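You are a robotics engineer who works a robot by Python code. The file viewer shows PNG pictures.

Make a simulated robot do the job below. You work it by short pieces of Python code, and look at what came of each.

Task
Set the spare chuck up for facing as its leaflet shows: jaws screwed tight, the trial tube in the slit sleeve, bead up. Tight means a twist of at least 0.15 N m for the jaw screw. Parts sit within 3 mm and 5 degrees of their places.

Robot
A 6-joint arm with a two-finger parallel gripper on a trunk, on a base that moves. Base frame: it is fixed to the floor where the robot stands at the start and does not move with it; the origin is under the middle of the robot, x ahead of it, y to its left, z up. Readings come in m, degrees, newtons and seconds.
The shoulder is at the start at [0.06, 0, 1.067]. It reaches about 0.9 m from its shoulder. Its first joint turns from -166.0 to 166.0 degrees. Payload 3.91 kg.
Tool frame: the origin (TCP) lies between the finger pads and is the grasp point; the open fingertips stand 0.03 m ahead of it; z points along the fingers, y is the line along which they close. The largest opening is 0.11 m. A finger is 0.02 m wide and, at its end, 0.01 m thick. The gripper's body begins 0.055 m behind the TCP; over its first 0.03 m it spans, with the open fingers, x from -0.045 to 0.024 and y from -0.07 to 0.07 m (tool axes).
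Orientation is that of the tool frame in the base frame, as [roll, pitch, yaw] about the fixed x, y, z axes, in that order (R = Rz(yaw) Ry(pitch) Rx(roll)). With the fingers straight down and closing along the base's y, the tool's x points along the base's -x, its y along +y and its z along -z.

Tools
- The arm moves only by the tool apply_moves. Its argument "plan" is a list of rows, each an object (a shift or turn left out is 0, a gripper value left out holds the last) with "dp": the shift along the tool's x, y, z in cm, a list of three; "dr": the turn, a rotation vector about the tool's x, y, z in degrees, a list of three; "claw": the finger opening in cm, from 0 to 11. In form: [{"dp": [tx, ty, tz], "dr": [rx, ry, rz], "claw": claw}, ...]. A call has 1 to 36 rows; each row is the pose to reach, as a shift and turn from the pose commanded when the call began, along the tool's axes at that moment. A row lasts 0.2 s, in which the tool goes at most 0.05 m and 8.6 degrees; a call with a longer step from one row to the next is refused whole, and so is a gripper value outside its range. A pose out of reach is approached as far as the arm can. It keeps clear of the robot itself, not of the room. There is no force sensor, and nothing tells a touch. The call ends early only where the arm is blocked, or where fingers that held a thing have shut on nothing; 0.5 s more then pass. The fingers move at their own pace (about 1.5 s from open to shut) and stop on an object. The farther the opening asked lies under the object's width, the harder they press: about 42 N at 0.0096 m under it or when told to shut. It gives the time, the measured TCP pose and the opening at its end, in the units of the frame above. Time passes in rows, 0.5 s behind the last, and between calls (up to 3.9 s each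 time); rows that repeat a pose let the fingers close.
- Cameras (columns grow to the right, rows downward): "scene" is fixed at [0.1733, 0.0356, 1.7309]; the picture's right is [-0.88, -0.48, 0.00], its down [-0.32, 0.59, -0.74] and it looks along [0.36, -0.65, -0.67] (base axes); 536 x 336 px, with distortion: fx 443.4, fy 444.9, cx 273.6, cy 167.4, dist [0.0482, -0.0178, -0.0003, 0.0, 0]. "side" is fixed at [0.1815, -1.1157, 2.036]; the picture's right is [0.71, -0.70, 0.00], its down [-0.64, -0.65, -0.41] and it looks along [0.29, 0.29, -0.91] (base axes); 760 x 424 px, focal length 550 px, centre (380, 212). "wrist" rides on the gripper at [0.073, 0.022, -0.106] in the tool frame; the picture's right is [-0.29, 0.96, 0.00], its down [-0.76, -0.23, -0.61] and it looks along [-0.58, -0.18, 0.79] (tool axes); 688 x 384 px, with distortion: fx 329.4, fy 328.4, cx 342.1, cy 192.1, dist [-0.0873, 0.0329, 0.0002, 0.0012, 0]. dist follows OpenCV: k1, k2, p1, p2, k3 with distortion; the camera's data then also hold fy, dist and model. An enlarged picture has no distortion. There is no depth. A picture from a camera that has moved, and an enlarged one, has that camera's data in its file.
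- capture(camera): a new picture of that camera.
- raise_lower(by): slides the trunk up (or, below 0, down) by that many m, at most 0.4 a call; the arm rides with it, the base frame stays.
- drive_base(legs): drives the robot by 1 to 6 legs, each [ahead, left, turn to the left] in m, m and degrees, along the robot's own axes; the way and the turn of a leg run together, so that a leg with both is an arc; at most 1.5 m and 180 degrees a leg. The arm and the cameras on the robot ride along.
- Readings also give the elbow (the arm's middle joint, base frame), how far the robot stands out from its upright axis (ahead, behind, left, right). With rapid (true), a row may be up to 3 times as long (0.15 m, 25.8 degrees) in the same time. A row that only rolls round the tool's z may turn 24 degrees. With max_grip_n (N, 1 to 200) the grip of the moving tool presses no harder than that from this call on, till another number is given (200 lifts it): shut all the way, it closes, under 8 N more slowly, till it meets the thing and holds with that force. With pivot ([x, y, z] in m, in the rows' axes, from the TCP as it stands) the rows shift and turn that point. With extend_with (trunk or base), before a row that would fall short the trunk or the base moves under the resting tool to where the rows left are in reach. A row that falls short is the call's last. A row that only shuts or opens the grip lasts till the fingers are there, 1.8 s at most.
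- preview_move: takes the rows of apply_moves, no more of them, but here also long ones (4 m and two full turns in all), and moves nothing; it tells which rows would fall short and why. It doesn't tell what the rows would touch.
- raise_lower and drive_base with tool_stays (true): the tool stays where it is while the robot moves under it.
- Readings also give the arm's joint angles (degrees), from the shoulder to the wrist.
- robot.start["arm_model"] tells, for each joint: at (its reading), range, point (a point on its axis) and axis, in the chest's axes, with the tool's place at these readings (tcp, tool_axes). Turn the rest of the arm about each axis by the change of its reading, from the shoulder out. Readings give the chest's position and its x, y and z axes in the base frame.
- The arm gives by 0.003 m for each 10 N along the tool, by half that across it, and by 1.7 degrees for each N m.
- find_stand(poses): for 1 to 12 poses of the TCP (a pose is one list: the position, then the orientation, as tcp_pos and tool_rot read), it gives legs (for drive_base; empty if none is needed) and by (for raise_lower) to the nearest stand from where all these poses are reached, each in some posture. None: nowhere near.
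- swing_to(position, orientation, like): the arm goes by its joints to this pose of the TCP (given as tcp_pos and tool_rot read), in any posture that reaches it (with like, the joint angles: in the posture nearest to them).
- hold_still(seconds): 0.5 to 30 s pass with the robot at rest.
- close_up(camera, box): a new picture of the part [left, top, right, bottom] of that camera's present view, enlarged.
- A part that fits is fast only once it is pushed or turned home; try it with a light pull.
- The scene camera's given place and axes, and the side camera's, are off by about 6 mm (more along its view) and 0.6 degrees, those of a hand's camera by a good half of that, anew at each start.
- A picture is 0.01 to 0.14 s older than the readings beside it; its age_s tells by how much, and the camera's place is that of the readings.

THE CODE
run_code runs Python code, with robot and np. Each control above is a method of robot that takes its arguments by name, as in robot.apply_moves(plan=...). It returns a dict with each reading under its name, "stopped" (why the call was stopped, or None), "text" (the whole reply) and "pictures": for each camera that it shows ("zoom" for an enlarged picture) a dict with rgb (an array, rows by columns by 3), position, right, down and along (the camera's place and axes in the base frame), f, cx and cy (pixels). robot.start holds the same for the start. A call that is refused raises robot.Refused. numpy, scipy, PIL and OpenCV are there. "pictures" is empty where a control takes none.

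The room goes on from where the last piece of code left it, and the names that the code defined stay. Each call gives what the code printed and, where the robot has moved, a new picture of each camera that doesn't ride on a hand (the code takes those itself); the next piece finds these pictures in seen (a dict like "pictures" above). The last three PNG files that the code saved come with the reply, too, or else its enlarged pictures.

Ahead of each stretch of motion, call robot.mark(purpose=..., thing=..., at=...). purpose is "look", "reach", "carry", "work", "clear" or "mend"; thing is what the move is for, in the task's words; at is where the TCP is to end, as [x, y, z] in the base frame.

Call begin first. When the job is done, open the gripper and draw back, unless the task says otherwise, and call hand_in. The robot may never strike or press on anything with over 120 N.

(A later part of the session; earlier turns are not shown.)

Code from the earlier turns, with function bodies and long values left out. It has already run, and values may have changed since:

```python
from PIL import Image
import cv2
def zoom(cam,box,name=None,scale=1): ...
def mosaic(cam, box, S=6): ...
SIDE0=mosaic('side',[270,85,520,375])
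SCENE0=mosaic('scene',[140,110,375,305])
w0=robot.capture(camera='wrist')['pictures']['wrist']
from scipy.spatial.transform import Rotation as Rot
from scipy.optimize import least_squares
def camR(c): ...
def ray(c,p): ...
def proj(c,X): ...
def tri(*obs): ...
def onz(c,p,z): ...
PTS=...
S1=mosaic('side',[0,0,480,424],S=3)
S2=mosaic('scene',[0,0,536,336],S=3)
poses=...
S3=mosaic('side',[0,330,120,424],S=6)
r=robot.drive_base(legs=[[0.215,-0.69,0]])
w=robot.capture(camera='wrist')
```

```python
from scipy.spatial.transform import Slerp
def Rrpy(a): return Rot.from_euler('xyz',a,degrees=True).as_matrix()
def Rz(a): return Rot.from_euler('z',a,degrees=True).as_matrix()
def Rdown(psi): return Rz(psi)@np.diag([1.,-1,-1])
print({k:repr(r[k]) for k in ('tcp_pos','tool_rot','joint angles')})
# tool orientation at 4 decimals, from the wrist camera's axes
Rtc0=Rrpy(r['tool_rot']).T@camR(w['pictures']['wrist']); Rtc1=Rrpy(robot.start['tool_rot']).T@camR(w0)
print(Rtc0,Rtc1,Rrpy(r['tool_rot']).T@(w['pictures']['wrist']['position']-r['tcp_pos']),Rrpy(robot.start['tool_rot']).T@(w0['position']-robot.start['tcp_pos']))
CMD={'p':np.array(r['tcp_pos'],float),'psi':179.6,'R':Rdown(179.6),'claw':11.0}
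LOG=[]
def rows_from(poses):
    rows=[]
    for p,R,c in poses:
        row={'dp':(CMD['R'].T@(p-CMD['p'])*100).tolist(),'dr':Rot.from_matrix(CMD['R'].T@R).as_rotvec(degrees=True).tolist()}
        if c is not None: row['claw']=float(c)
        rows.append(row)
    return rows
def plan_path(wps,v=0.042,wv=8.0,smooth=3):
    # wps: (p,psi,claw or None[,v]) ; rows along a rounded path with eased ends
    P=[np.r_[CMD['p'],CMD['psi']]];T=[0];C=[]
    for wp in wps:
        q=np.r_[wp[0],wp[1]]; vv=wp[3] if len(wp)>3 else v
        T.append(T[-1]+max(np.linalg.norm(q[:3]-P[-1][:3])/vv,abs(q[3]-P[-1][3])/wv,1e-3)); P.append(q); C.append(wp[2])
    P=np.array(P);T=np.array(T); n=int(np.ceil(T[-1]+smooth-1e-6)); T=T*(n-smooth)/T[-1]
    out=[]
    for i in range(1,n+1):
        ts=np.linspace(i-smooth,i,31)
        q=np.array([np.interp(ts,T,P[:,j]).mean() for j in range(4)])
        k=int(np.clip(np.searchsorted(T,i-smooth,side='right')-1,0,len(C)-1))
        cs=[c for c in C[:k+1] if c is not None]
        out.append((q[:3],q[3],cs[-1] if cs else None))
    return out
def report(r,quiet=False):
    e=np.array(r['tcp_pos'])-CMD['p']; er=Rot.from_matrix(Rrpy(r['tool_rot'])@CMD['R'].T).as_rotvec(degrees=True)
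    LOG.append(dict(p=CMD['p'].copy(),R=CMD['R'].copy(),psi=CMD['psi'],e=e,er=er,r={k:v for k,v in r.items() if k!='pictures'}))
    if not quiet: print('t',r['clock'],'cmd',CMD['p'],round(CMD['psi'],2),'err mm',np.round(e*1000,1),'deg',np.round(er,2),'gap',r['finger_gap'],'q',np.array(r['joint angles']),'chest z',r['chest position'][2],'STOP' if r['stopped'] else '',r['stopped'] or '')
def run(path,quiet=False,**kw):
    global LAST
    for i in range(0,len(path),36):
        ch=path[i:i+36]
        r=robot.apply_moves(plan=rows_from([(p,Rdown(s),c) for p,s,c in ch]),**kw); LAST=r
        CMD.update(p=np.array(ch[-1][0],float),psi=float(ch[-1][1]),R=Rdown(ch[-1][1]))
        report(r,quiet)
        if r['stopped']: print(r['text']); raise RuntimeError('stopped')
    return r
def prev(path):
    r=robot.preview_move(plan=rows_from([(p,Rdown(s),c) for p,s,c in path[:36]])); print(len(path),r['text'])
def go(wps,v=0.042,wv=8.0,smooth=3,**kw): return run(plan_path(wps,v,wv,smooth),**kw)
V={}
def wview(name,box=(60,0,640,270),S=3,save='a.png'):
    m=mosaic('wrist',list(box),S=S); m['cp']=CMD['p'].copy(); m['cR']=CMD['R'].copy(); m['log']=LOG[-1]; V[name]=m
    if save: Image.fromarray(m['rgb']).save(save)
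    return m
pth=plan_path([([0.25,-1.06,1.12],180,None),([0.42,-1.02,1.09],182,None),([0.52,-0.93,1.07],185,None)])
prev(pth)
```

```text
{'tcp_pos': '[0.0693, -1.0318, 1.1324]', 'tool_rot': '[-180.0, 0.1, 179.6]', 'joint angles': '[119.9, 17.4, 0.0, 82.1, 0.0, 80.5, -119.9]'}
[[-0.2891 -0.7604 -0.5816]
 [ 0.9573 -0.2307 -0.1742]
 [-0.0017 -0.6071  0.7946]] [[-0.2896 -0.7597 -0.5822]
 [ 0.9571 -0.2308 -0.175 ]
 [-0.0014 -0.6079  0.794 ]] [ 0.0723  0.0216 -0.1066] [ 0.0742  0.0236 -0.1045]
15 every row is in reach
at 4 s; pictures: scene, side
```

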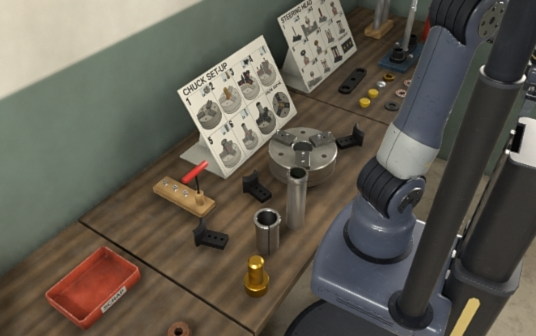

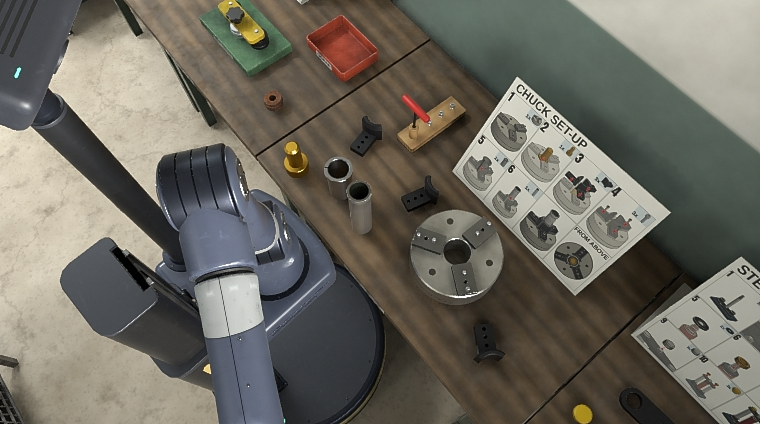

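```python
w1=w['pictures']['wrist']
print(Rot.from_matrix(camR(w1)@camR(w0).T).as_rotvec(degrees=True),w1['position'],w0['position'])
robot.mark(purpose='reach',thing='brass stop plug',at=[0.507,-0.478,0.90])
run(pth)
m=wview('v1',box=(0,0,688,300))
print(CMD['R'].T@(m['position']-CMD['p']),Rot.from_matrix(CMD['R'].T@camR(m)@(Rdown(180).T@camR(w0)).T).as_rotvec(degrees=True))
```

```text
[ 0.1307 -0.0507 -0.3709] [-0.003  -1.0097  1.2389] [-0.2164 -0.3298  1.2374]
t 7.4 cmd [ 0.52 -0.93  1.07] 185.0 err mm [0.8 0.9 1.9] deg [-0.09 -0.11 -0.1 ] gap 0.1103 q [ 45.1  12.3   0.   99.5   0.   68.2 -50.2] chest z 1.0667  
[ 0.0715  0.023  -0.1073] [ 0.0592 -0.0362  0.2346]
at 7 s; pictures: scene, side
```

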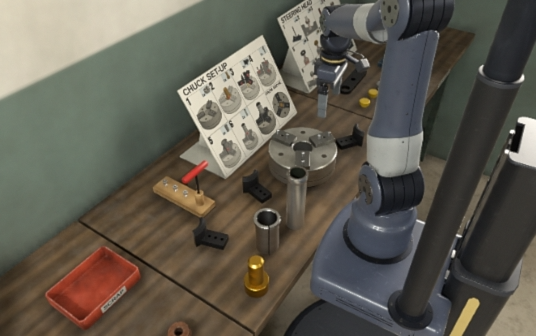

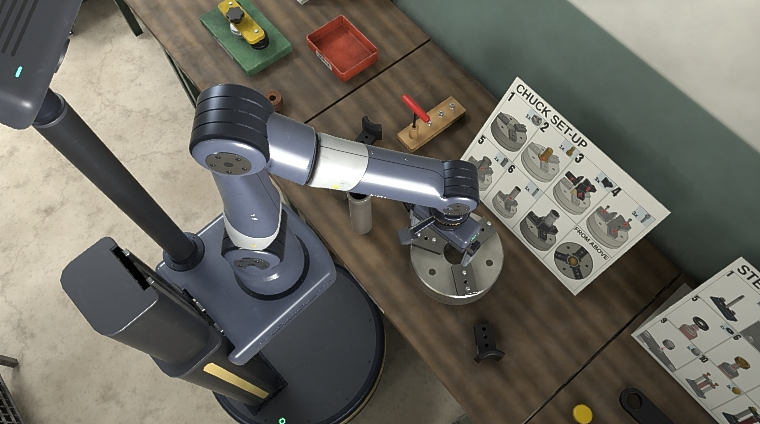

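View /workdir/runs/start0/a.png

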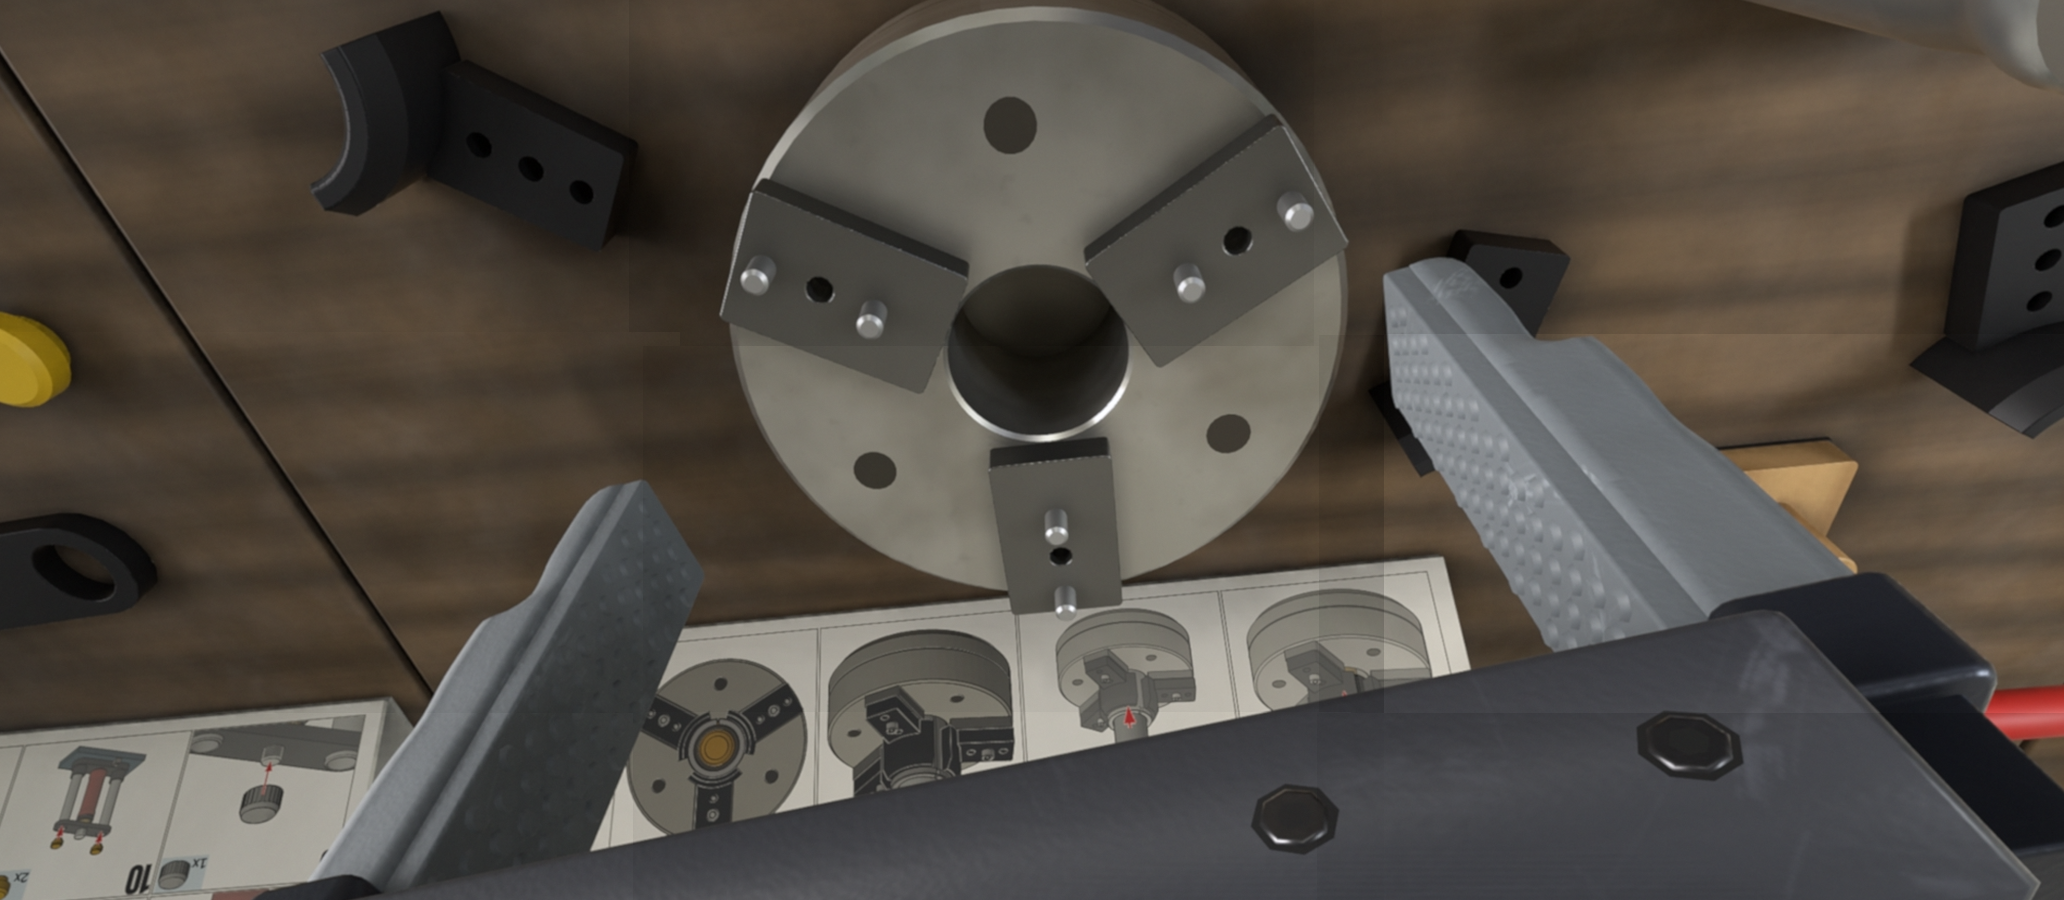

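```python
def fview(name,cam,X,half=(0.12,0.12),S=6,save=None):
    base=robot.start['pictures'][cam]; H,W=base['rgb'].shape[:2]
    u=proj(base,X); d=(np.array(X)-base['position'])@base['along']; a,b=[h*base['f']/d for h in half]
    box=[int(max(0,u[0]-a)),int(max(0,u[1]-b)),int(min(W,u[0]+a)),int(min(H,u[1]+b))]
    m=mosaic(cam,box,S); m['cam']=cam; m['cp']=CMD['p'].copy(); m['cR']=CMD['R'].copy(); m['log']=LOG[-1]; V[name]=m
    if save: Image.fromarray(m['rgb']).save(save)
    return m
SIDE0['cam']='side';SCENE0['cam']='scene';V['side0']=SIDE0;V['scene0']=SCENE0
fview('v1_side','side',CMD['p']);fview('v1_scene','scene',CMD['p'],save='c.png')
pth=plan_path([([0.58,-0.80,1.06],192,None),([0.585,-0.66,1.05],200,None)])
run(pth)
m=wview('v2',box=(0,0,688,300),save='b.png')
fview('v2_side','side',CMD['p']);fview('v2_scene','scene',CMD['p']);
```

```text
t 9.8 cmd [ 0.585 -0.66   1.05 ] 200.0 err mm [1.2 1.7 0.1] deg [-0.03  0.09 -0.2 ] gap 0.1103 q [ -4.3   8.4   0.  108.    0.   63.8 -15.8] chest z 1.0667
at 10 s; pictures: scene, side, c.png
```

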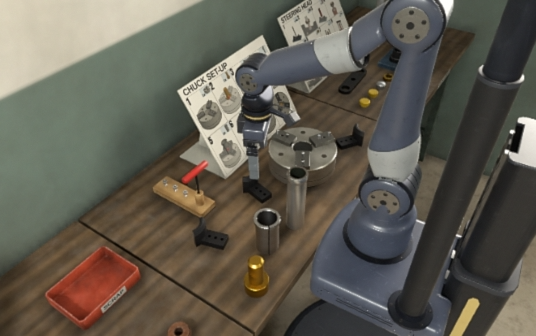

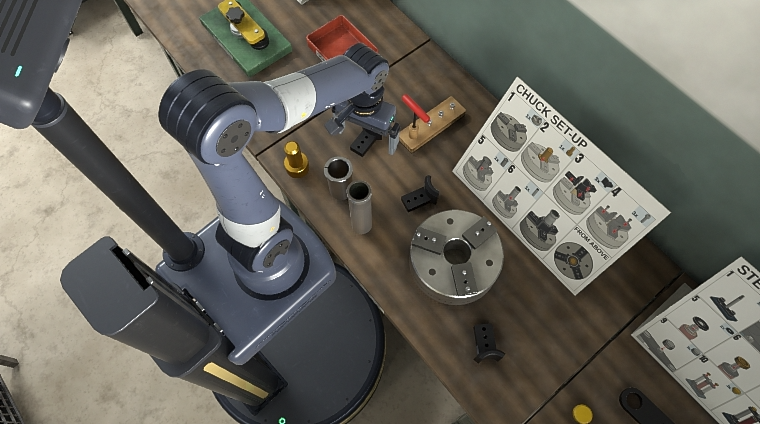

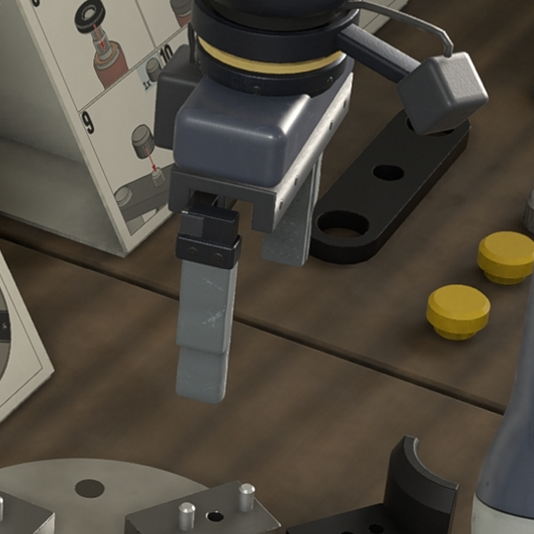

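```python
Image.fromarray(V['v2']['rgb'][:,:2000]).save('a.png')
```

```text
at 10 s; pictures: a.png
```

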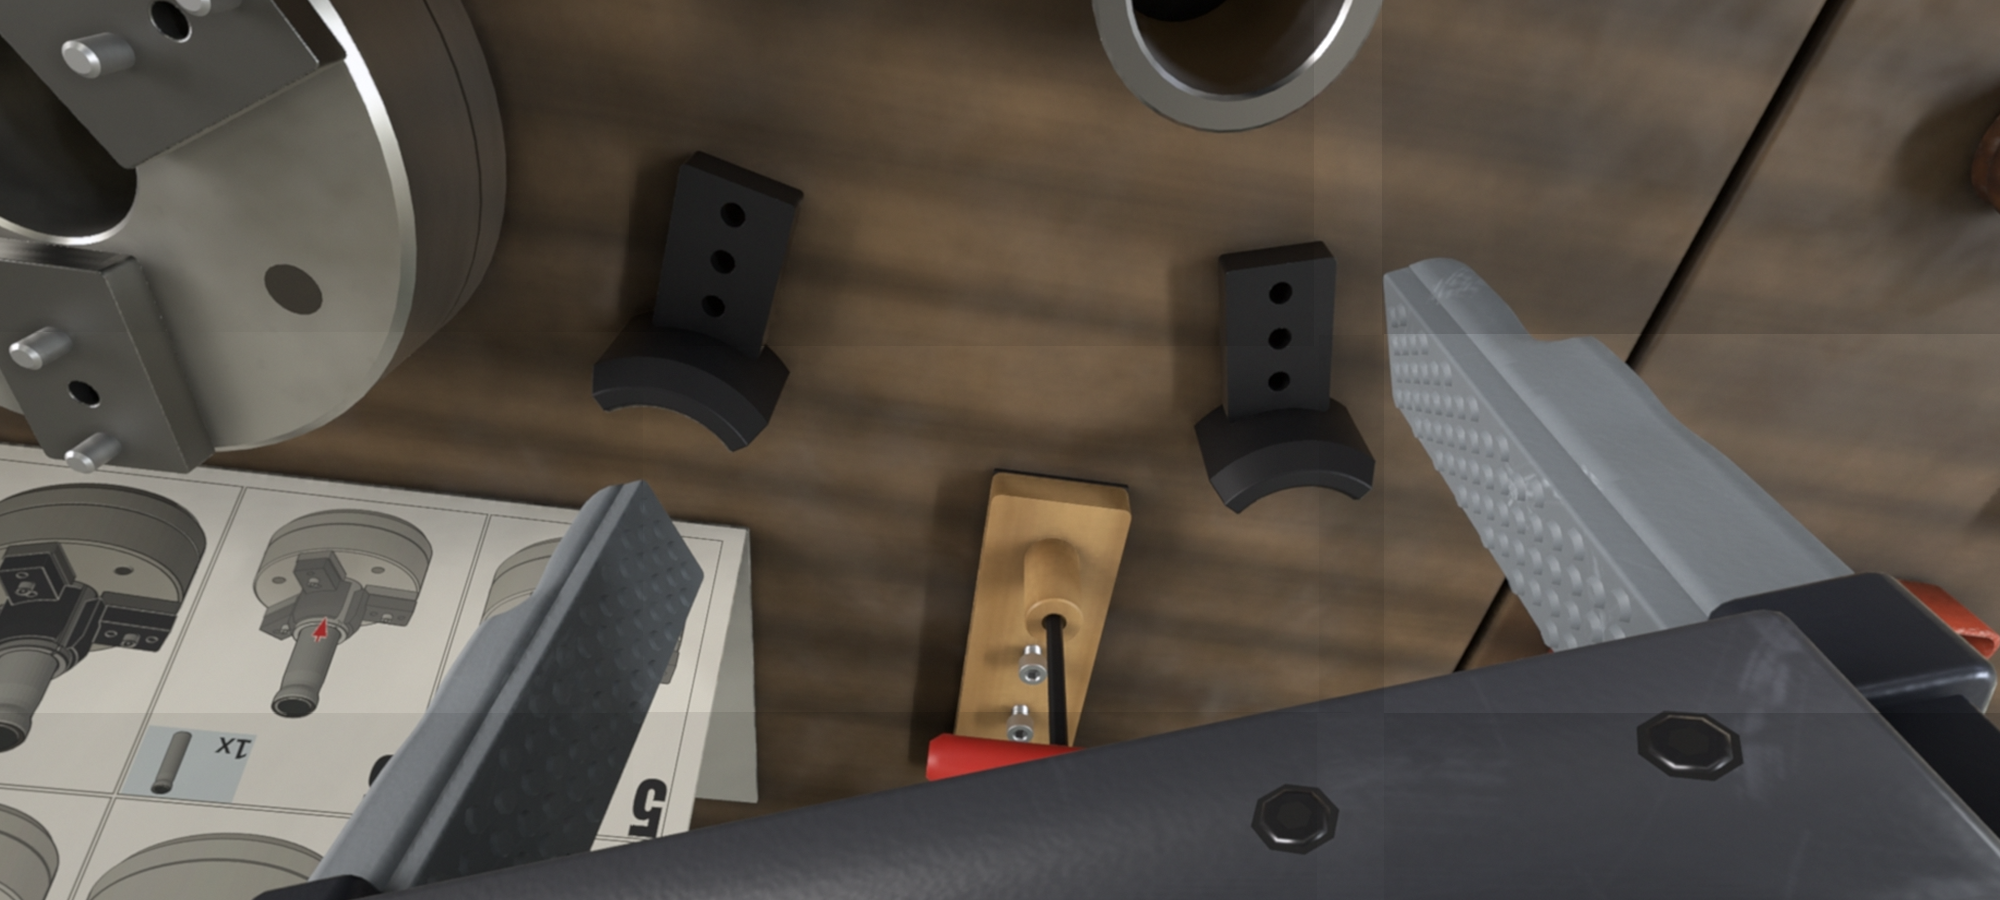

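```python
def wview(name,box=(20,0,680,290),S=3,save='a.png'):
    m=mosaic('wrist',list(box),S=S); m['cam']='wrist'; m['cp']=CMD['p'].copy(); m['cR']=CMD['R'].copy(); m['log']=LOG[-1]; V[name]=m
    if save: Image.fromarray(m['rgb']).save(save)
    return m
V['v1']['cam']=V['v2']['cam']='wrist'
def views(name,X=None,half=(0.12,0.12),**kw):
    wview(name,**kw); X=CMD['p'] if X is None else X
    a=fview(name+'_side','side',X,half)['rgb']; b=fview(name+'_scene','scene',X,half)['rgb']
    o=np.zeros((max(len(a),len(b)),1000+b.shape[1],3),np.uint8); a=a[:,:1000]; o[:len(a),:a.shape[1]]=a; o[:len(b),1000:]=b
    Image.fromarray(o[:,:2000]).save('b.png')
go([([0.53,-0.52,1.02],211,7.0),([0.507,-0.478,0.96],215,None)])
views('v3')
```

```text
t 12.5 cmd [ 0.507 -0.478  0.96 ] 215.0 err mm [0.7 0.3 1.3] deg [ 0.09 -0.3  -0.1 ] gap 0.07 q [-41.4  18.4   0.  115.7   0.   45.7   6. ] chest z 1.0677
at 13 s; pictures: scene, side, a.png, b.png
```

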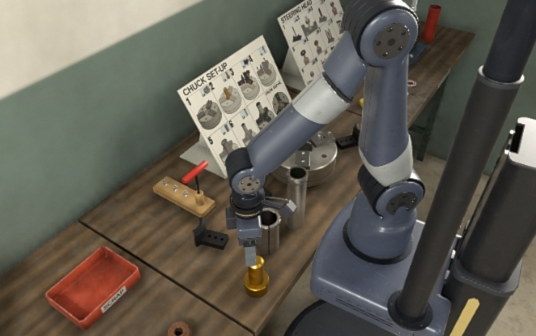

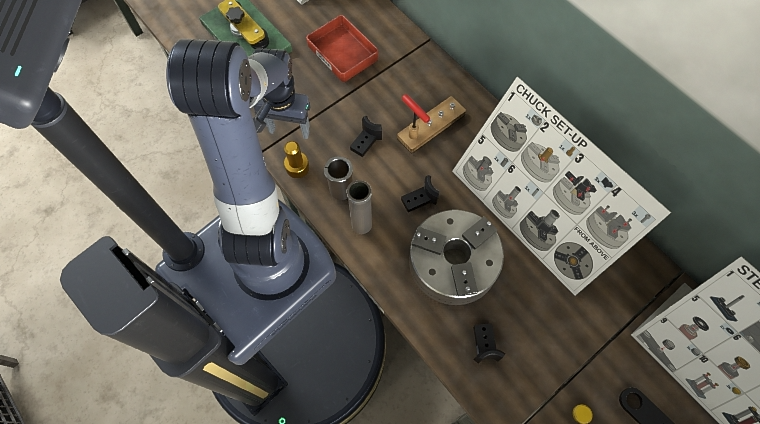

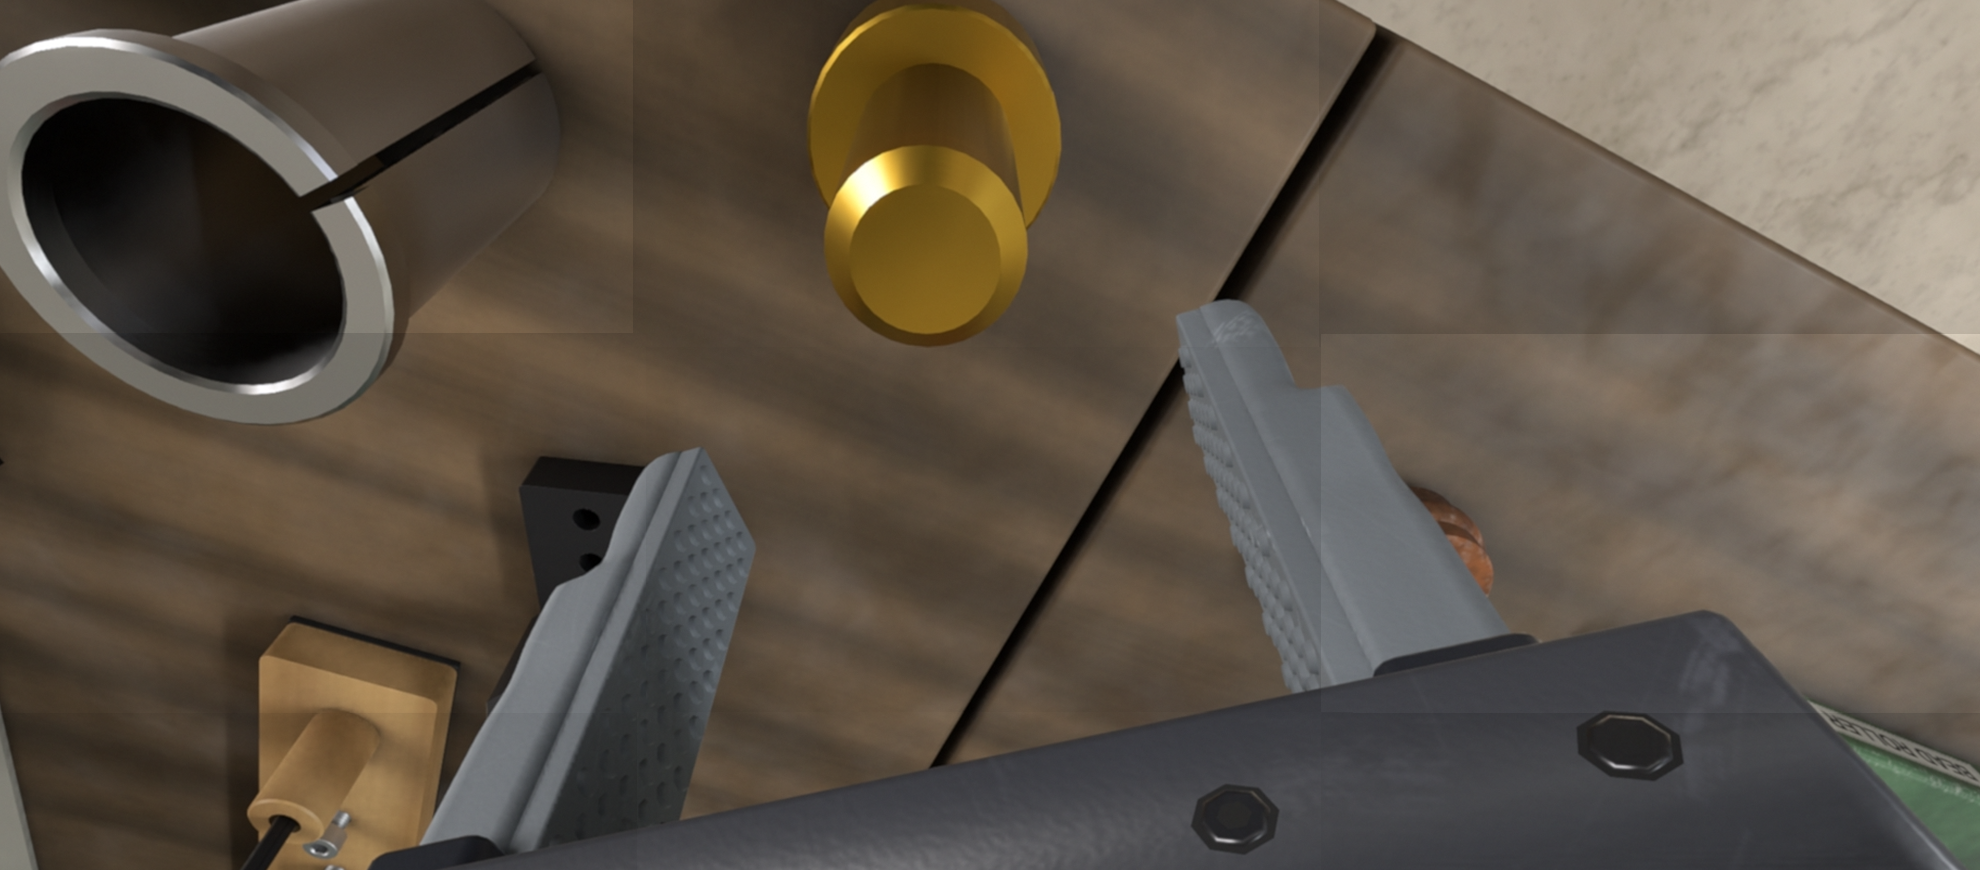

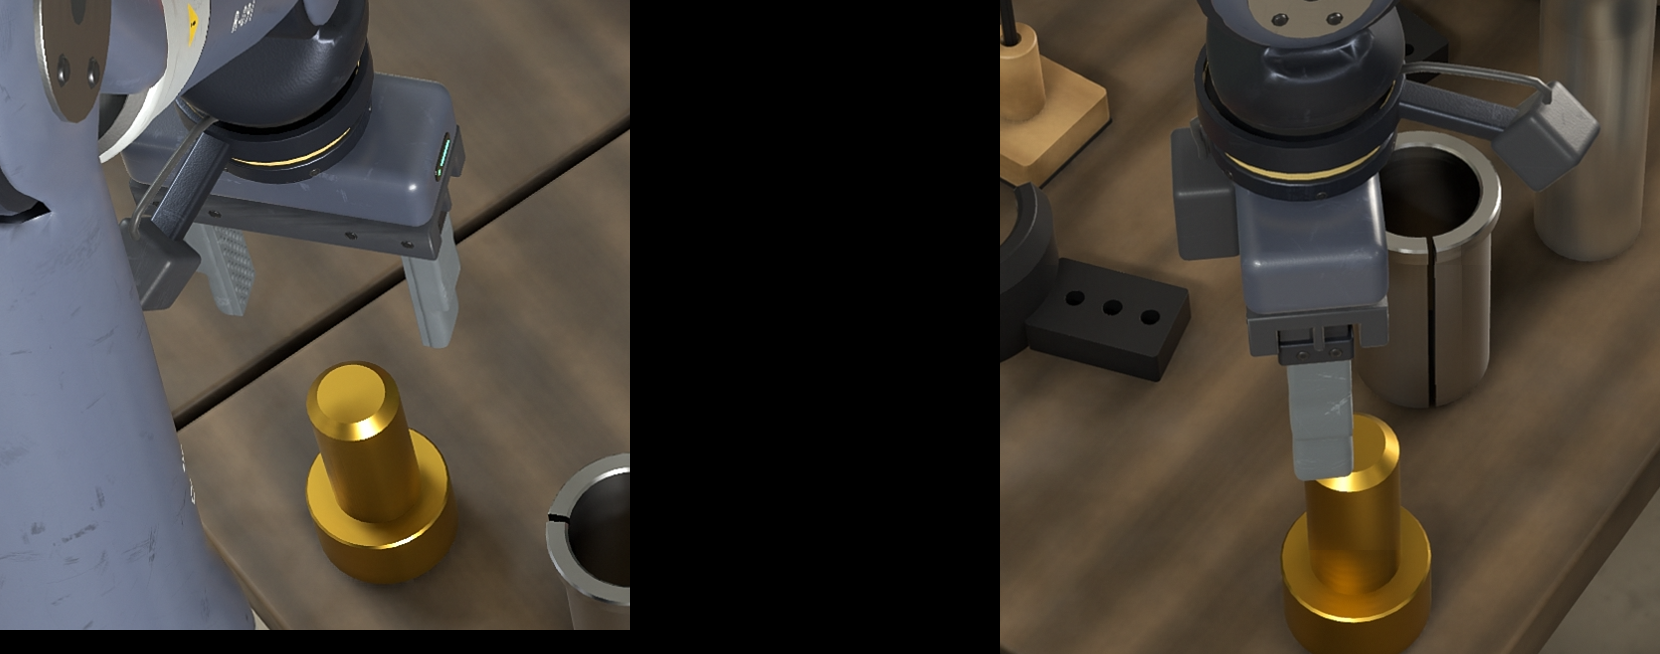

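```python
from scipy.ndimage import map_coordinates, gaussian_filter, gaussian_filter1d
def logim(v):
    if 'lg' not in v: v['lg']=gaussian_filter(np.sqrt(v['rgb'].astype(np.float32)+4),(0.8,0.8,0))
    return v['lg']
def edge_search(v,U,N,sw,pol=0):
    s=np.arange(-sw,sw+0.01,0.25); Q=U[:,None,:]+s[None,:,None]*N[:,None,:]; im=logim(v)
    pr=np.stack([map_coordinates(im[...,k],[Q[...,1],Q[...,0]],order=1,mode='nearest') for k in range(3)],-1)
    g=gaussian_filter1d(pr,2,axis=1,order=1,mode='nearest')*4
    g=np.linalg.norm(g,axis=2) if pol==0 else pol*g.sum(2)/1.732
    i=g.argmax(1); k=np.arange(len(U)); H,W=im.shape[:2]
    ok=(i>0)&(i<len(s)-1)&(U[:,0]>sw)&(U[:,1]>sw)&(U[:,0]<W-sw)&(U[:,1]<H-sw)&(g[k,i]>0.04)
    return Q[k,i][ok],g[k,i][ok],ok
def backz(c,U,z):
    d=np.c_[(U[:,0]-c['cx'])/c['f'],(U[:,1]-c['cy'])/c['f'],np.ones(len(U))]@camR(c).T
    return c['position']+d*((z-c['position'][2])/d[:,2])[:,None]
def circ(C,r,a0=0,a1=360,n=72):
    a=np.radians(np.linspace(a0,a1,n)); return np.array(C)+r*np.c_[np.cos(a),np.sin(a),0*a]
def fitcirc(c,C,r,sws=(5,3,2),pol=0,arc=(0,360),fixr=False,n=90):
    C=np.array(C,float)
    for sw in sws:
        U=proj(c,circ(C,r,*arc,n)); T=np.gradient(U,axis=0); N=np.c_[T[:,1],-T[:,0]]; N/=np.linalg.norm(N,axis=1)[:,None]
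        N*=np.sign(((proj(c,circ(C,r*1.05,*arc,n))-U)*N).sum(1))[:,None]
        E,g,ok=edge_search(c,U,N,sw,pol)
        if len(E)<10: return None
        X=backz(c,E,C[2]); sc=c['f']/((C-c['position'])@c['along']); r0=r
        f=lambda q:np.r_[(np.hypot(X[:,0]-q[0],X[:,1]-q[1])-(r0 if fixr else q[2]))*sc]
        s=least_squares(f,[C[0],C[1],r],loss='cauchy',f_scale=0.5,x_scale=1e-3); C[:2]=s.x[:2]; r=r0 if fixr else s.x[2]
    return dict(C=C,r=r,px=proj(c,C),inl=(abs(s.fun)<0.8).sum()/n,E=E)
RTC=Rdown(180).T@camR(w0); PTC=np.array([0.073,0.022,-0.106])
PAR={'side':np.zeros(6),'scene':np.zeros(6),'he':np.zeros(6),'fing':np.array([0.01,0.03,0.0])}
def rv(a): return Rot.from_rotvec(a).as_matrix()
def stopid(n): return 'pose:'+n.split('_')[0]
def toolpose(n,P=None):
    P=P or PAR; v=V[n]; d=P.get(stopid(n),np.zeros(6)); return v['cp']+d[:3],rv(d[3:])@v['cR']
def campose(n,P=None):
    P=P or PAR; v=V[n]
    if v['cam']=='wrist':
        p,R=toolpose(n,P); h=P['he']; return p+R@(PTC+h[:3]),R@rv(h[3:])@RTC
    d=P[v['cam']]
    if 'R0' not in v: v['R0']=camR(v)
    return v['position']+d[:3],rv(d[3:])@v['R0']
def cam(n):
    v=V[n]; logim(v); p,R=campose(n); c=dict(v); c.update(position=p,right=R[:,0],down=R[:,1],along=R[:,2]); return c
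OBS={}; FOBS=[]; LM={}
for k,(a,b) in PTS.items():
    LM[k]=tri((SIDE0,a),(SCENE0,b))[0]; OBS['side0',k]=np.array(a,float); OBS['scene0',k]=np.array(b,float)
LM['Ah']=onz(SIDE0,(936,921),0.8755); OBS['side0','Ah']=np.array([936,921.])
def addobs(n,d):
    for k,p in d.items(): OBS[n,k]=np.array(p,float)
addobs('v1',dict(Ao=(1299,215),Ah=(1237,241),Ai=(1191,289),Bi=(1056,534),Bh=(1060,555),Bo=(1065,609),Ci=(870,325),Ch=(820,289),Co=(754,280),dCA=(1010,125),dAB=(1228,434),dBC=(875,470),j3i=(479,144),j3m=(531,168),j3o=(581,192),j2o=(1511,277),leaf=(1442,558)))
addobs('v2',dict(Ai=(81,58),Ah=(171,19),Bi=(24,355),Bh=(84,393),Bo=(78,459),dAB=(293,289),j2o=(732,214),j2m=(722,261),j2i=(713,305),j1o=(1280,292),j1m=(1280,338),j1i=(1279,381),s1=(1032,673),s2=(1019,733),post=(1054,622),leaf=(749,530)))
addobs('v3',dict(plug=(925,260),sleeve=(194,240),j1o=(586,519),s1=(320,849)))
def rad(k):
    if k[0] in 'ABC': return (0.0038,1) if k[1]=='h' else (0.0024,0)
    return {'d':(0.0075,1),'j':(0.004,1)}.get(k[0]) or {'plug':(0.0135,0),'sleeve':(0.0255,0),'tube':(0.0205,1)}.get(k)
def refine_obs(n,keys=None,show=True):
    c=cam(n)
    for (nn,k),p in list(OBS.items()):
        if nn!=n or rad(k) is None or (keys and k not in keys): continue
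        r_,pol=rad(k); f=fitcirc(c,onz(c,p,LM[k][2]),r_,pol=pol,sws=(6,3,2) if r_>0.01 else (3,2,2))
        if f is None: print(n,k,'none'); continue
        if show: print(n,k,np.round(f['px']-p,1),round(f['r']*1000,2),round(f['inl'],2))
        if f['inl']>0.55: OBS[n,k]=f['px']
for n in ('side0','scene0','v1','v2','v3'): refine_obs(n)
```

```text
side0 Ao [ 1.1 -2.5] 3.76 0.98
side0 Ai [ 0.5 -2.4] 3.79 1.0
side0 Bo [ 0.5 -1.8] 3.93 1.0
side0 Bh [0.3 0.7] 4.27 1.0
side0 Bi [ 0.9 -1.3] 3.89 0.93
side0 Ci [ 1.7 -3. ] 2.89 0.9
side0 Ch [-0.2  0.5] 4.22 1.0
side0 Co [ 1. -3.] 3.01 0.89
side0 dAB [ 0.4 -0.1] 8.05 1.0
side0 dBC [-0.2  0. ] 8.04 1.0
side0 dCA [-0.1 -0.3] 8.03 1.0
side0 j1i [ 0.3 -0.4] 4.27 1.0
side0 j1m [0.2 0.3] 4.38 1.0
side0 j1o [0.1 0.3] 4.28 1.0
side0 j2i [0.3 0.1] 4.24 1.0
side0 j2m [-0.6  0.4] 4.4 1.0
side0 j2o [ 0.4 -0.3] 4.26 1.0
side0 j3i [0.2 0. ] 4.28 1.0
side0 j3m [-0.2  0. ] 4.4 1.0
side0 j3o [0.4 0.4] 4.35 1.0
side0 plug [-0.5  0.4] 13.62 1.0
side0 sleeve [-0.8  1.1] 25.49 0.9
side0 tube [-0.3  1.1] 21.13 1.0
side0 Ah [0.1 0.2] 4.21 0.98
scene0 Ao [-0.9 -0.7] 4.16 0.93
scene0 Ai [ 0.1 -0.8] 4.11 1.0
scene0 Bo [-0.5  2.1] 1.57 0.84
scene0 Bh [-0.1  0.4] 3.94 1.0
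scene0 Bi [-0.7 -1.4] 4.11 0.99
scene0 Ci [-0.4 -0.8] 4.1 0.94
scene0 Ch [0.1 0.4] 3.92 0.91
scene0 Co [-0.6 -0.7] 4.09 1.0
scene0 dAB [-0.1 -0.1] 8.01 1.0
scene0 dBC [0.3 0.2] 7.98 1.0
scene0 dCA [-0.3 -0.2] 7.99 1.0
scene0 j1i [-0.4  0.4] 4.07 1.0
scene0 j1m [ 0. -0.] 4.26 1.0
scene0 j1o [-0.1 -0.4] 4.11 1.0
scene0 j2i [0.4 0.1] 4.12 1.0
scene0 j2m [-0.5 -0.1] 4.27 1.0
scene0 j2o [0.1 0. ] 4.16 1.0
scene0 j3i [-0.2  0.6] 4.1 0.99
scene0 j3m [-0.4  0.1] 4.17 1.0
scene0 j3o [ 0.3 -0.3] 4.07 1.0
scene0 plug [0.  0.5] 13.36 0.99
scene0 sleeve [-0.9  1. ] 25.07 0.93
scene0 tube [ 0.5 -0.2] 20.71 0.99
v1 Ao [1.3 3.9] 2.83 0.98
v1 Ah [ 0.  -0.9] 4.1 1.0
v1 Ai [1. 3.] 2.88 0.94
v1 Bi [0.3 1.3] 3.96 1.0
v1 Bh [0.4 0.7] 3.91 1.0
v1 Bo [0.6 1.8] 3.34 0.63
v1 Ci [-1.3  3.9] 2.88 0.93
v1 Ch [-0.8  0.3] 4.05 1.0
v1 Co [-0.9  4. ] 2.84 0.93
v1 dCA [-0.2  0.4] 7.9 1.0
v1 dAB [ 0.  -0.5] 7.87 1.0
v1 dBC [-0.3  0.3] 7.89 1.0
v1 j3i [-0.4  0.7] 4.22 1.0
v1 j3m [-0.5  0.6] 4.25 1.0
v1 j3o [ 0.1 -0.2] 4.15 1.0
v1 j2o [-0.4  0.6] 4.02 1.0
v2 Ai [-4.1  2.6] 2.88 0.98
v2 Ah [-1.2  0.9] 4.09 0.9
v2 Bi [-2.   3.5] 2.87 0.99
v2 Bh [-0.4 -0.6] 4.0 1.0
v2 Bo [ 4.1 -1.2] 2.03 0.59
v2 dAB [0.1 0.2] 8.02 1.0
v2 j2o [0.4 0.6] 4.15 1.0
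v2 j2m [0.2 0.6] 4.22 1.0
v2 j2i [-0.3  0.7] 4.11 1.0
v2 j1o [0.3 0.7] 4.03 1.0
v2 j1m [-0.6  0.3] 4.1 1.0
v2 j1i [-0.3 -0.1] 3.99 1.0
v3 plug [-0.3  2.3] 13.14 0.96
v3 sleeve [-2.   3.5] 25.6 0.29
v3 j1o [-0.2  0.1] 4.04 1.0
at 13 s; pictures: none, as the robot has not moved
```

```python
from scipy.sparse import lil_matrix
FOBS=[('v1',1,-1,(641,480)),('v1',-1,-1,(704,575)),('v1',1,1,(1384,273)),('v1',-1,1,(1393,402)),('v3',1,-1,(701,447)),('v3',-1,-1,(756,547)),('v3',1,1,(1176,315))]
PAR['G']=np.zeros(2)
SIG={}
def sig(n,k):
    if (n,k) in SIG: return SIG[n,k]
    if k[0] in 'ABC' and k[1] in 'io': return 3.0
    if k in ('post','leaf') or k[0]=='s' and k[1] in '123': return 2.0
    return 0.5
SIG['v3','sleeve']=10
GROUPS=[['dAB','dBC','dCA'],['Ah','Bh','Ch'],[f'j{i}{t}' for i in '123' for t in 'imo']]
POSESIG=np.r_[[0.0003]*3,[np.radians(0.08)]*3]
def BA(verbose=True):
    for n,k in OBS:
        if V[n]['cam']=='wrist': PAR.setdefault(stopid(n),np.zeros(6))
    for n,*_ in FOBS: PAR.setdefault(stopid(n),np.zeros(6))
    names=list(PAR); lms=sorted({k for n,k in OBS}); idx={};o=0
    for k in names: idx[k]=slice(o,o+len(PAR[k])); o+=len(PAR[k])
    lo=o; li={k:i for i,k in enumerate(lms)}
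    x0=np.concatenate([PAR[k] for k in names]+[LM[k] for k in lms])
    byv={}
    for (n,k),p in OBS.items(): byv.setdefault(n,[]).append((k,p))
    byv={n:([k for k,p in l],np.array([li[k] for k,p in l]),np.array([p for k,p in l]),np.array([sig(n,k) for k,p in l])) for n,l in byv.items()}
    def pj(n,P,X):
        p,R=campose(n,P); q=(X-p)@R; v=V[n]; return np.c_[v['cx']+v['f']*q[:,0]/q[:,2],v['cy']+v['f']*q[:,1]/q[:,2]]
    def f(x,det=False):
        P={k:x[idx[k]] for k in names}; X=x[lo:].reshape(-1,3); res=[]
        for n,(ks,ii,pp,ss) in byv.items():
            e=pj(n,P,X[ii])-pp; res.append((e/ss[:,None]).ravel())
            if det: print(n,'rms',round(float(np.sqrt((e[ss<1]**2).mean())),2) if (ss<1).any() else '-',{k:np.round(a,1).tolist() for k,a,s in zip(ks,e,ss) if np.hypot(*a)>2.5*s},np.round(np.r_[P[stopid(n)][:3]*1000,np.degrees(P[stopid(n)][3:])],2) if stopid(n) in P else '')
        for n,sx,sy,px in FOBS:
            p,R=toolpose(n,P); g=V[n]['log']['r']['finger_gap']; fw,fz,fg=P['fing']
            e=pj(n,P,(p+R@np.array([sx*fw,sy*(g/2+fg),fz]))[None])[0]-px; res.append(e/1.5)
            if det and verbose>1: print(n,sx,sy,e)
        Z=X[:,2]+P['G'][0]*X[:,0]+P['G'][1]*X[:,1]
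        for g in GROUPS:
            z=Z[[li[k] for k in g]]; res.append((z-z.mean())/0.00005)
        res+= [P['side']/np.r_[[.008]*3,[.012]*3],P['scene']/np.r_[[.008]*3,[.012]*3],P['he']/np.r_[[.004]*3,[.007]*3],(P['fing']-[.01,.03,0])/[.001,.0005,.0005],P['G']/0.002]
        res+=[P[k]/POSESIG for k in names if k.startswith('pose:')]
        res.append((x[lo:]-x0[lo:])/0.05)
        return np.concatenate(res)
    s=least_squares(f,x0,loss='soft_l1',f_scale=2,x_scale=1e-3)
    for k in names: PAR[k]=s.x[idx[k]]
    for k in lms: LM[k]=s.x[lo:].reshape(-1,3)[li[k]]
    sd=np.sqrt(np.diag(np.linalg.inv(s.jac.T@s.jac)))
    if verbose:
        f(s.x,True)
        for k in ('side','scene','he'): print(k,PAR[k][:3]*1000,np.degrees(PAR[k][3:]),'sd',sd[idx[k]][:3]*1000,np.degrees(sd[idx[k]][3:]))
        print('fing',PAR['fing'],'G',np.degrees(PAR['G']),np.degrees(sd[idx['G']]))
    return {k:sd[lo:].reshape(-1,3)[li[k]] for k in lms}
sd=BA(2)
for k in sd: print(k,LM[k],np.round(sd[k]*1000,2))
```

```text
side0 rms 0.1 {} 
scene0 rms 0.1 {} 
v1 rms 0.11 {} [ 0.19 -0.2   0.25 -0.03 -0.03 -0.11]
v2 rms 0.13 {} [-0.31  0.33 -0.33  0.07  0.1  -0.01]
v3 rms 0.15 {} [ 0.11 -0.09  0.08 -0.   -0.05  0.04]
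v1 1 -1 [ 1.0851 -0.1812]
v1 -1 -1 [-0.2692  1.7151]
v1 1 1 [-0.3546  0.2058]
v1 -1 1 [ 0.9751 -2.2469]
v3 1 -1 [ 0.3636 -0.4145]
v3 -1 -1 [-0.2803  1.0038]
v3 1 1 [-1.5638 -0.2216]
side [-2.4214 -1.1282 -9.1045] [-0.279   0.458   0.0748] sd [2.7452 2.3048 2.1747] [0.1128 0.1387 0.0729]
scene [-4.3975 -1.6145 -7.1981] [-0.2047 -0.0787 -0.1921] sd [2.2149 1.9209 3.0367] [0.1142 0.1319 0.0799]
he [-2.0869  1.6313  6.3173] [-0.1715 -0.3835 -0.0411] sd [0.6274 0.321  1.1166] [0.0887 0.1418 0.0767]
fing [0.0099 0.0299 0.0008] G [-0.0254 -0.0655] [0.1009 0.0781]
Ah [ 0.5624 -0.8701  0.8698] [0.83 0.4  1.35]
Ai [ 0.57   -0.8866  0.8828] [0.96 0.74 1.65]
Ao [ 0.5549 -0.8536  0.8822] [1.15 0.76 2.18]
Bh [ 0.6687 -0.9448  0.8698] [1.01 0.54 1.37]
Bi [ 0.6506 -0.9433  0.8827] [1.18 0.9  1.7 ]
Bo [ 0.6866 -0.9465  0.8804] [1.28 0.93 1.74]
Ch [ 0.5507 -0.9995  0.8697] [0.88 0.55 1.38]
Ci [ 0.5614 -0.9849  0.8823] [1.27 0.92 2.36]
Co [ 0.5406 -1.0142  0.8826] [1.21 0.99 2.35]
dAB [ 0.6372 -0.8768  0.8564] [0.93 0.45 1.37]
dBC [ 0.6256 -1.0062  0.8562] [1.  0.6 1.4]
dCA [ 0.5193 -0.9314  0.8563] [0.82 0.46 1.38]
j1i [ 0.6805 -0.5511  0.7966] [1.03 0.49 1.44]
j1m [ 0.6628 -0.5546  0.7966] [1.   0.47 1.44]
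j1o [ 0.6451 -0.5581  0.7966] [0.97 0.45 1.44]
j2i [ 0.6614 -0.7681  0.7963] [1.02 0.44 1.43]
j2m [ 0.6444 -0.7623  0.7963] [1.   0.42 1.43]
j2o [ 0.6273 -0.7566  0.7963] [0.97 0.42 1.43]
j3i [ 0.5    -1.122   0.7959] [1.01 0.83 1.54]
j3m [ 0.5114 -1.108   0.7959] [1.01 0.81 1.53]
j3o [ 0.5227 -1.094   0.7959] [1.01 0.78 1.52]
leaf [ 0.7736 -0.7711  0.7811] [1.45 0.74 1.87]
plug [ 0.4979 -0.4859  0.8867] [0.73 0.4  1.48]
post [ 0.7683 -0.6346  0.844 ] [1.38 0.7  1.81]
s1 [ 0.8234 -0.6397  0.816 ] [1.48 0.71 1.71]
s2 [ 0.8633 -0.6435  0.816 ] [1.62 0.81 1.92]
s3 [ 0.9033 -0.6476  0.8154] [1.71 0.95 2.05]
sleeve [ 0.5365 -0.6095  0.8872] [0.76 0.35 1.41]
tube [ 0.5066 -0.7152  0.9681] [0.7  0.35 1.39]
at 13 s; pictures: none, as the robot has not moved
```

```python
def sig(n,k):
    if (n,k) in SIG: return SIG[n,k]
    if k[0] in 'ABC' and k[1] in 'io': return 3.0
    if k in ('post','leaf') or k[0]=='s' and k[1] in '123': return 2.0
    return 0.25
sd=BA(1); print(LM['plug'],sd['plug'])
CC=np.mean([LM[k] for k in ('dAB','dBC','dCA')],0); print('centre',CC,np.mean([LM[k+'h'] for k in 'ABC'],0))
for k in ('Ah','Bh','Ch','dAB','dBC','dCA'):
    d=LM[k]-CC; print(k,np.hypot(*d[:2]),np.degrees(np.arctan2(d[1],d[0])))
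def overlay(n,curves,X,half,out=640,gain=1.0):
    c=cam(n); u=proj(c,X); h=half*c['f']/((np.array(X)-c['position'])@c['along']); s=out/2/h
    M=np.array([[s,0,out/2-s*u[0]],[0,s,out/2-s*u[1]]]); im=cv2.warpAffine(c['rgb'],M,(out,out),flags=cv2.INTER_CUBIC)
    if gain!=1: im=(255*(im/255.)**(1/gain)).astype(np.uint8)
    for i,cv in enumerate(curves):
        U=np.atleast_2d(proj(c,np.array(cv)))*s+M[:,2]; col=[(0,255,0),(255,0,255),(0,255,255),(255,60,60),(255,255,0),(80,120,255)][i%6]
        if len(U)>12 or len(U)==1:
            for p in U: cv2.circle(im,tuple(int(t) for t in np.round(p*16)),16 if len(U)>1 else 40,col,-1,cv2.LINE_AA,4)
        else: cv2.polylines(im,[np.round(U*16).astype(np.int32)],False,col,1,cv2.LINE_AA,4)
    return im
def sheet(ims,name='a.png',cols=3):
    while len(ims)%cols: ims=ims+[np.zeros_like(ims[0])]
    Image.fromarray(np.vstack([np.hstack(ims[i:i+cols]) for i in range(0,len(ims),cols)])).save(name)
ez=np.array([0,0,1.]); P=LM['plug']
cs=[circ(P,0.0132,n=40),circ(P-0.005*ez,0.018,n=40),circ(P-0.075*ez,0.018,n=40),circ(P-0.076*ez,0.0295,n=40),circ([*P[:2],0.780],0.0295,n=40)]
cb=[circ(CC,0.0315,n=40),circ(CC-0.0015*ez,0.030,n=40),circ(CC-0.04*ez,0.030,n=40),circ(CC-0.05*ez,0.030,n=40),circ(CC-0.06*ez,0.030,n=40)]
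sheet([overlay(n,cs,P-0.05*ez,0.075) for n in ('v3','side0','scene0')]+[overlay(n,cb,CC,0.05,gain=1.6) for n in ('v1','side0','scene0')])
```

```text
side0 rms 0.08 {} 
scene0 rms 0.08 {} 
v1 rms 0.07 {} [ 0.18 -0.27  0.31  0.01 -0.02 -0.12]
v2 rms 0.08 {} [-0.32  0.55 -0.42  0.04  0.1  -0.04]
v3 rms 0.06 {} [ 0.12 -0.16  0.09 -0.   -0.07  0.07]
side [-1.8032 -1.2757 -9.2478] [-0.2581  0.4991  0.0546] sd [2.1656 1.6788 1.7223] [0.0824 0.1124 0.0613]
scene [-3.5028 -2.0311 -7.3209] [-0.1975 -0.0463 -0.2192] sd [1.8519 1.6684 2.1663] [0.0853 0.1096 0.0651]
he [-2.1611  1.639   6.2243] [-0.1789 -0.34   -0.028 ] sd [0.6066 0.2925 1.1139] [0.0775 0.1218 0.0706]
fing [0.0099 0.0299 0.0008] G [-0.0206 -0.0823] [0.0978 0.0683]
[ 0.4978 -0.486   0.8869] [0.0007 0.0004 0.0014]
centre [ 0.5937 -0.9381  0.8563] [ 0.5937 -0.9381  0.8698]
Ah 0.07503490122925355 114.85009411298086
Bh 0.07499639955738813 -5.155777788515543
Ch 0.07509660773086628 -125.17636927935159
dAB 0.07503417489592304 54.84895347667147
dBC 0.07503185436453495 -65.16047957033643
dCA 0.0750223161615263 174.84577182063848
at 13 s; pictures: a.png
```

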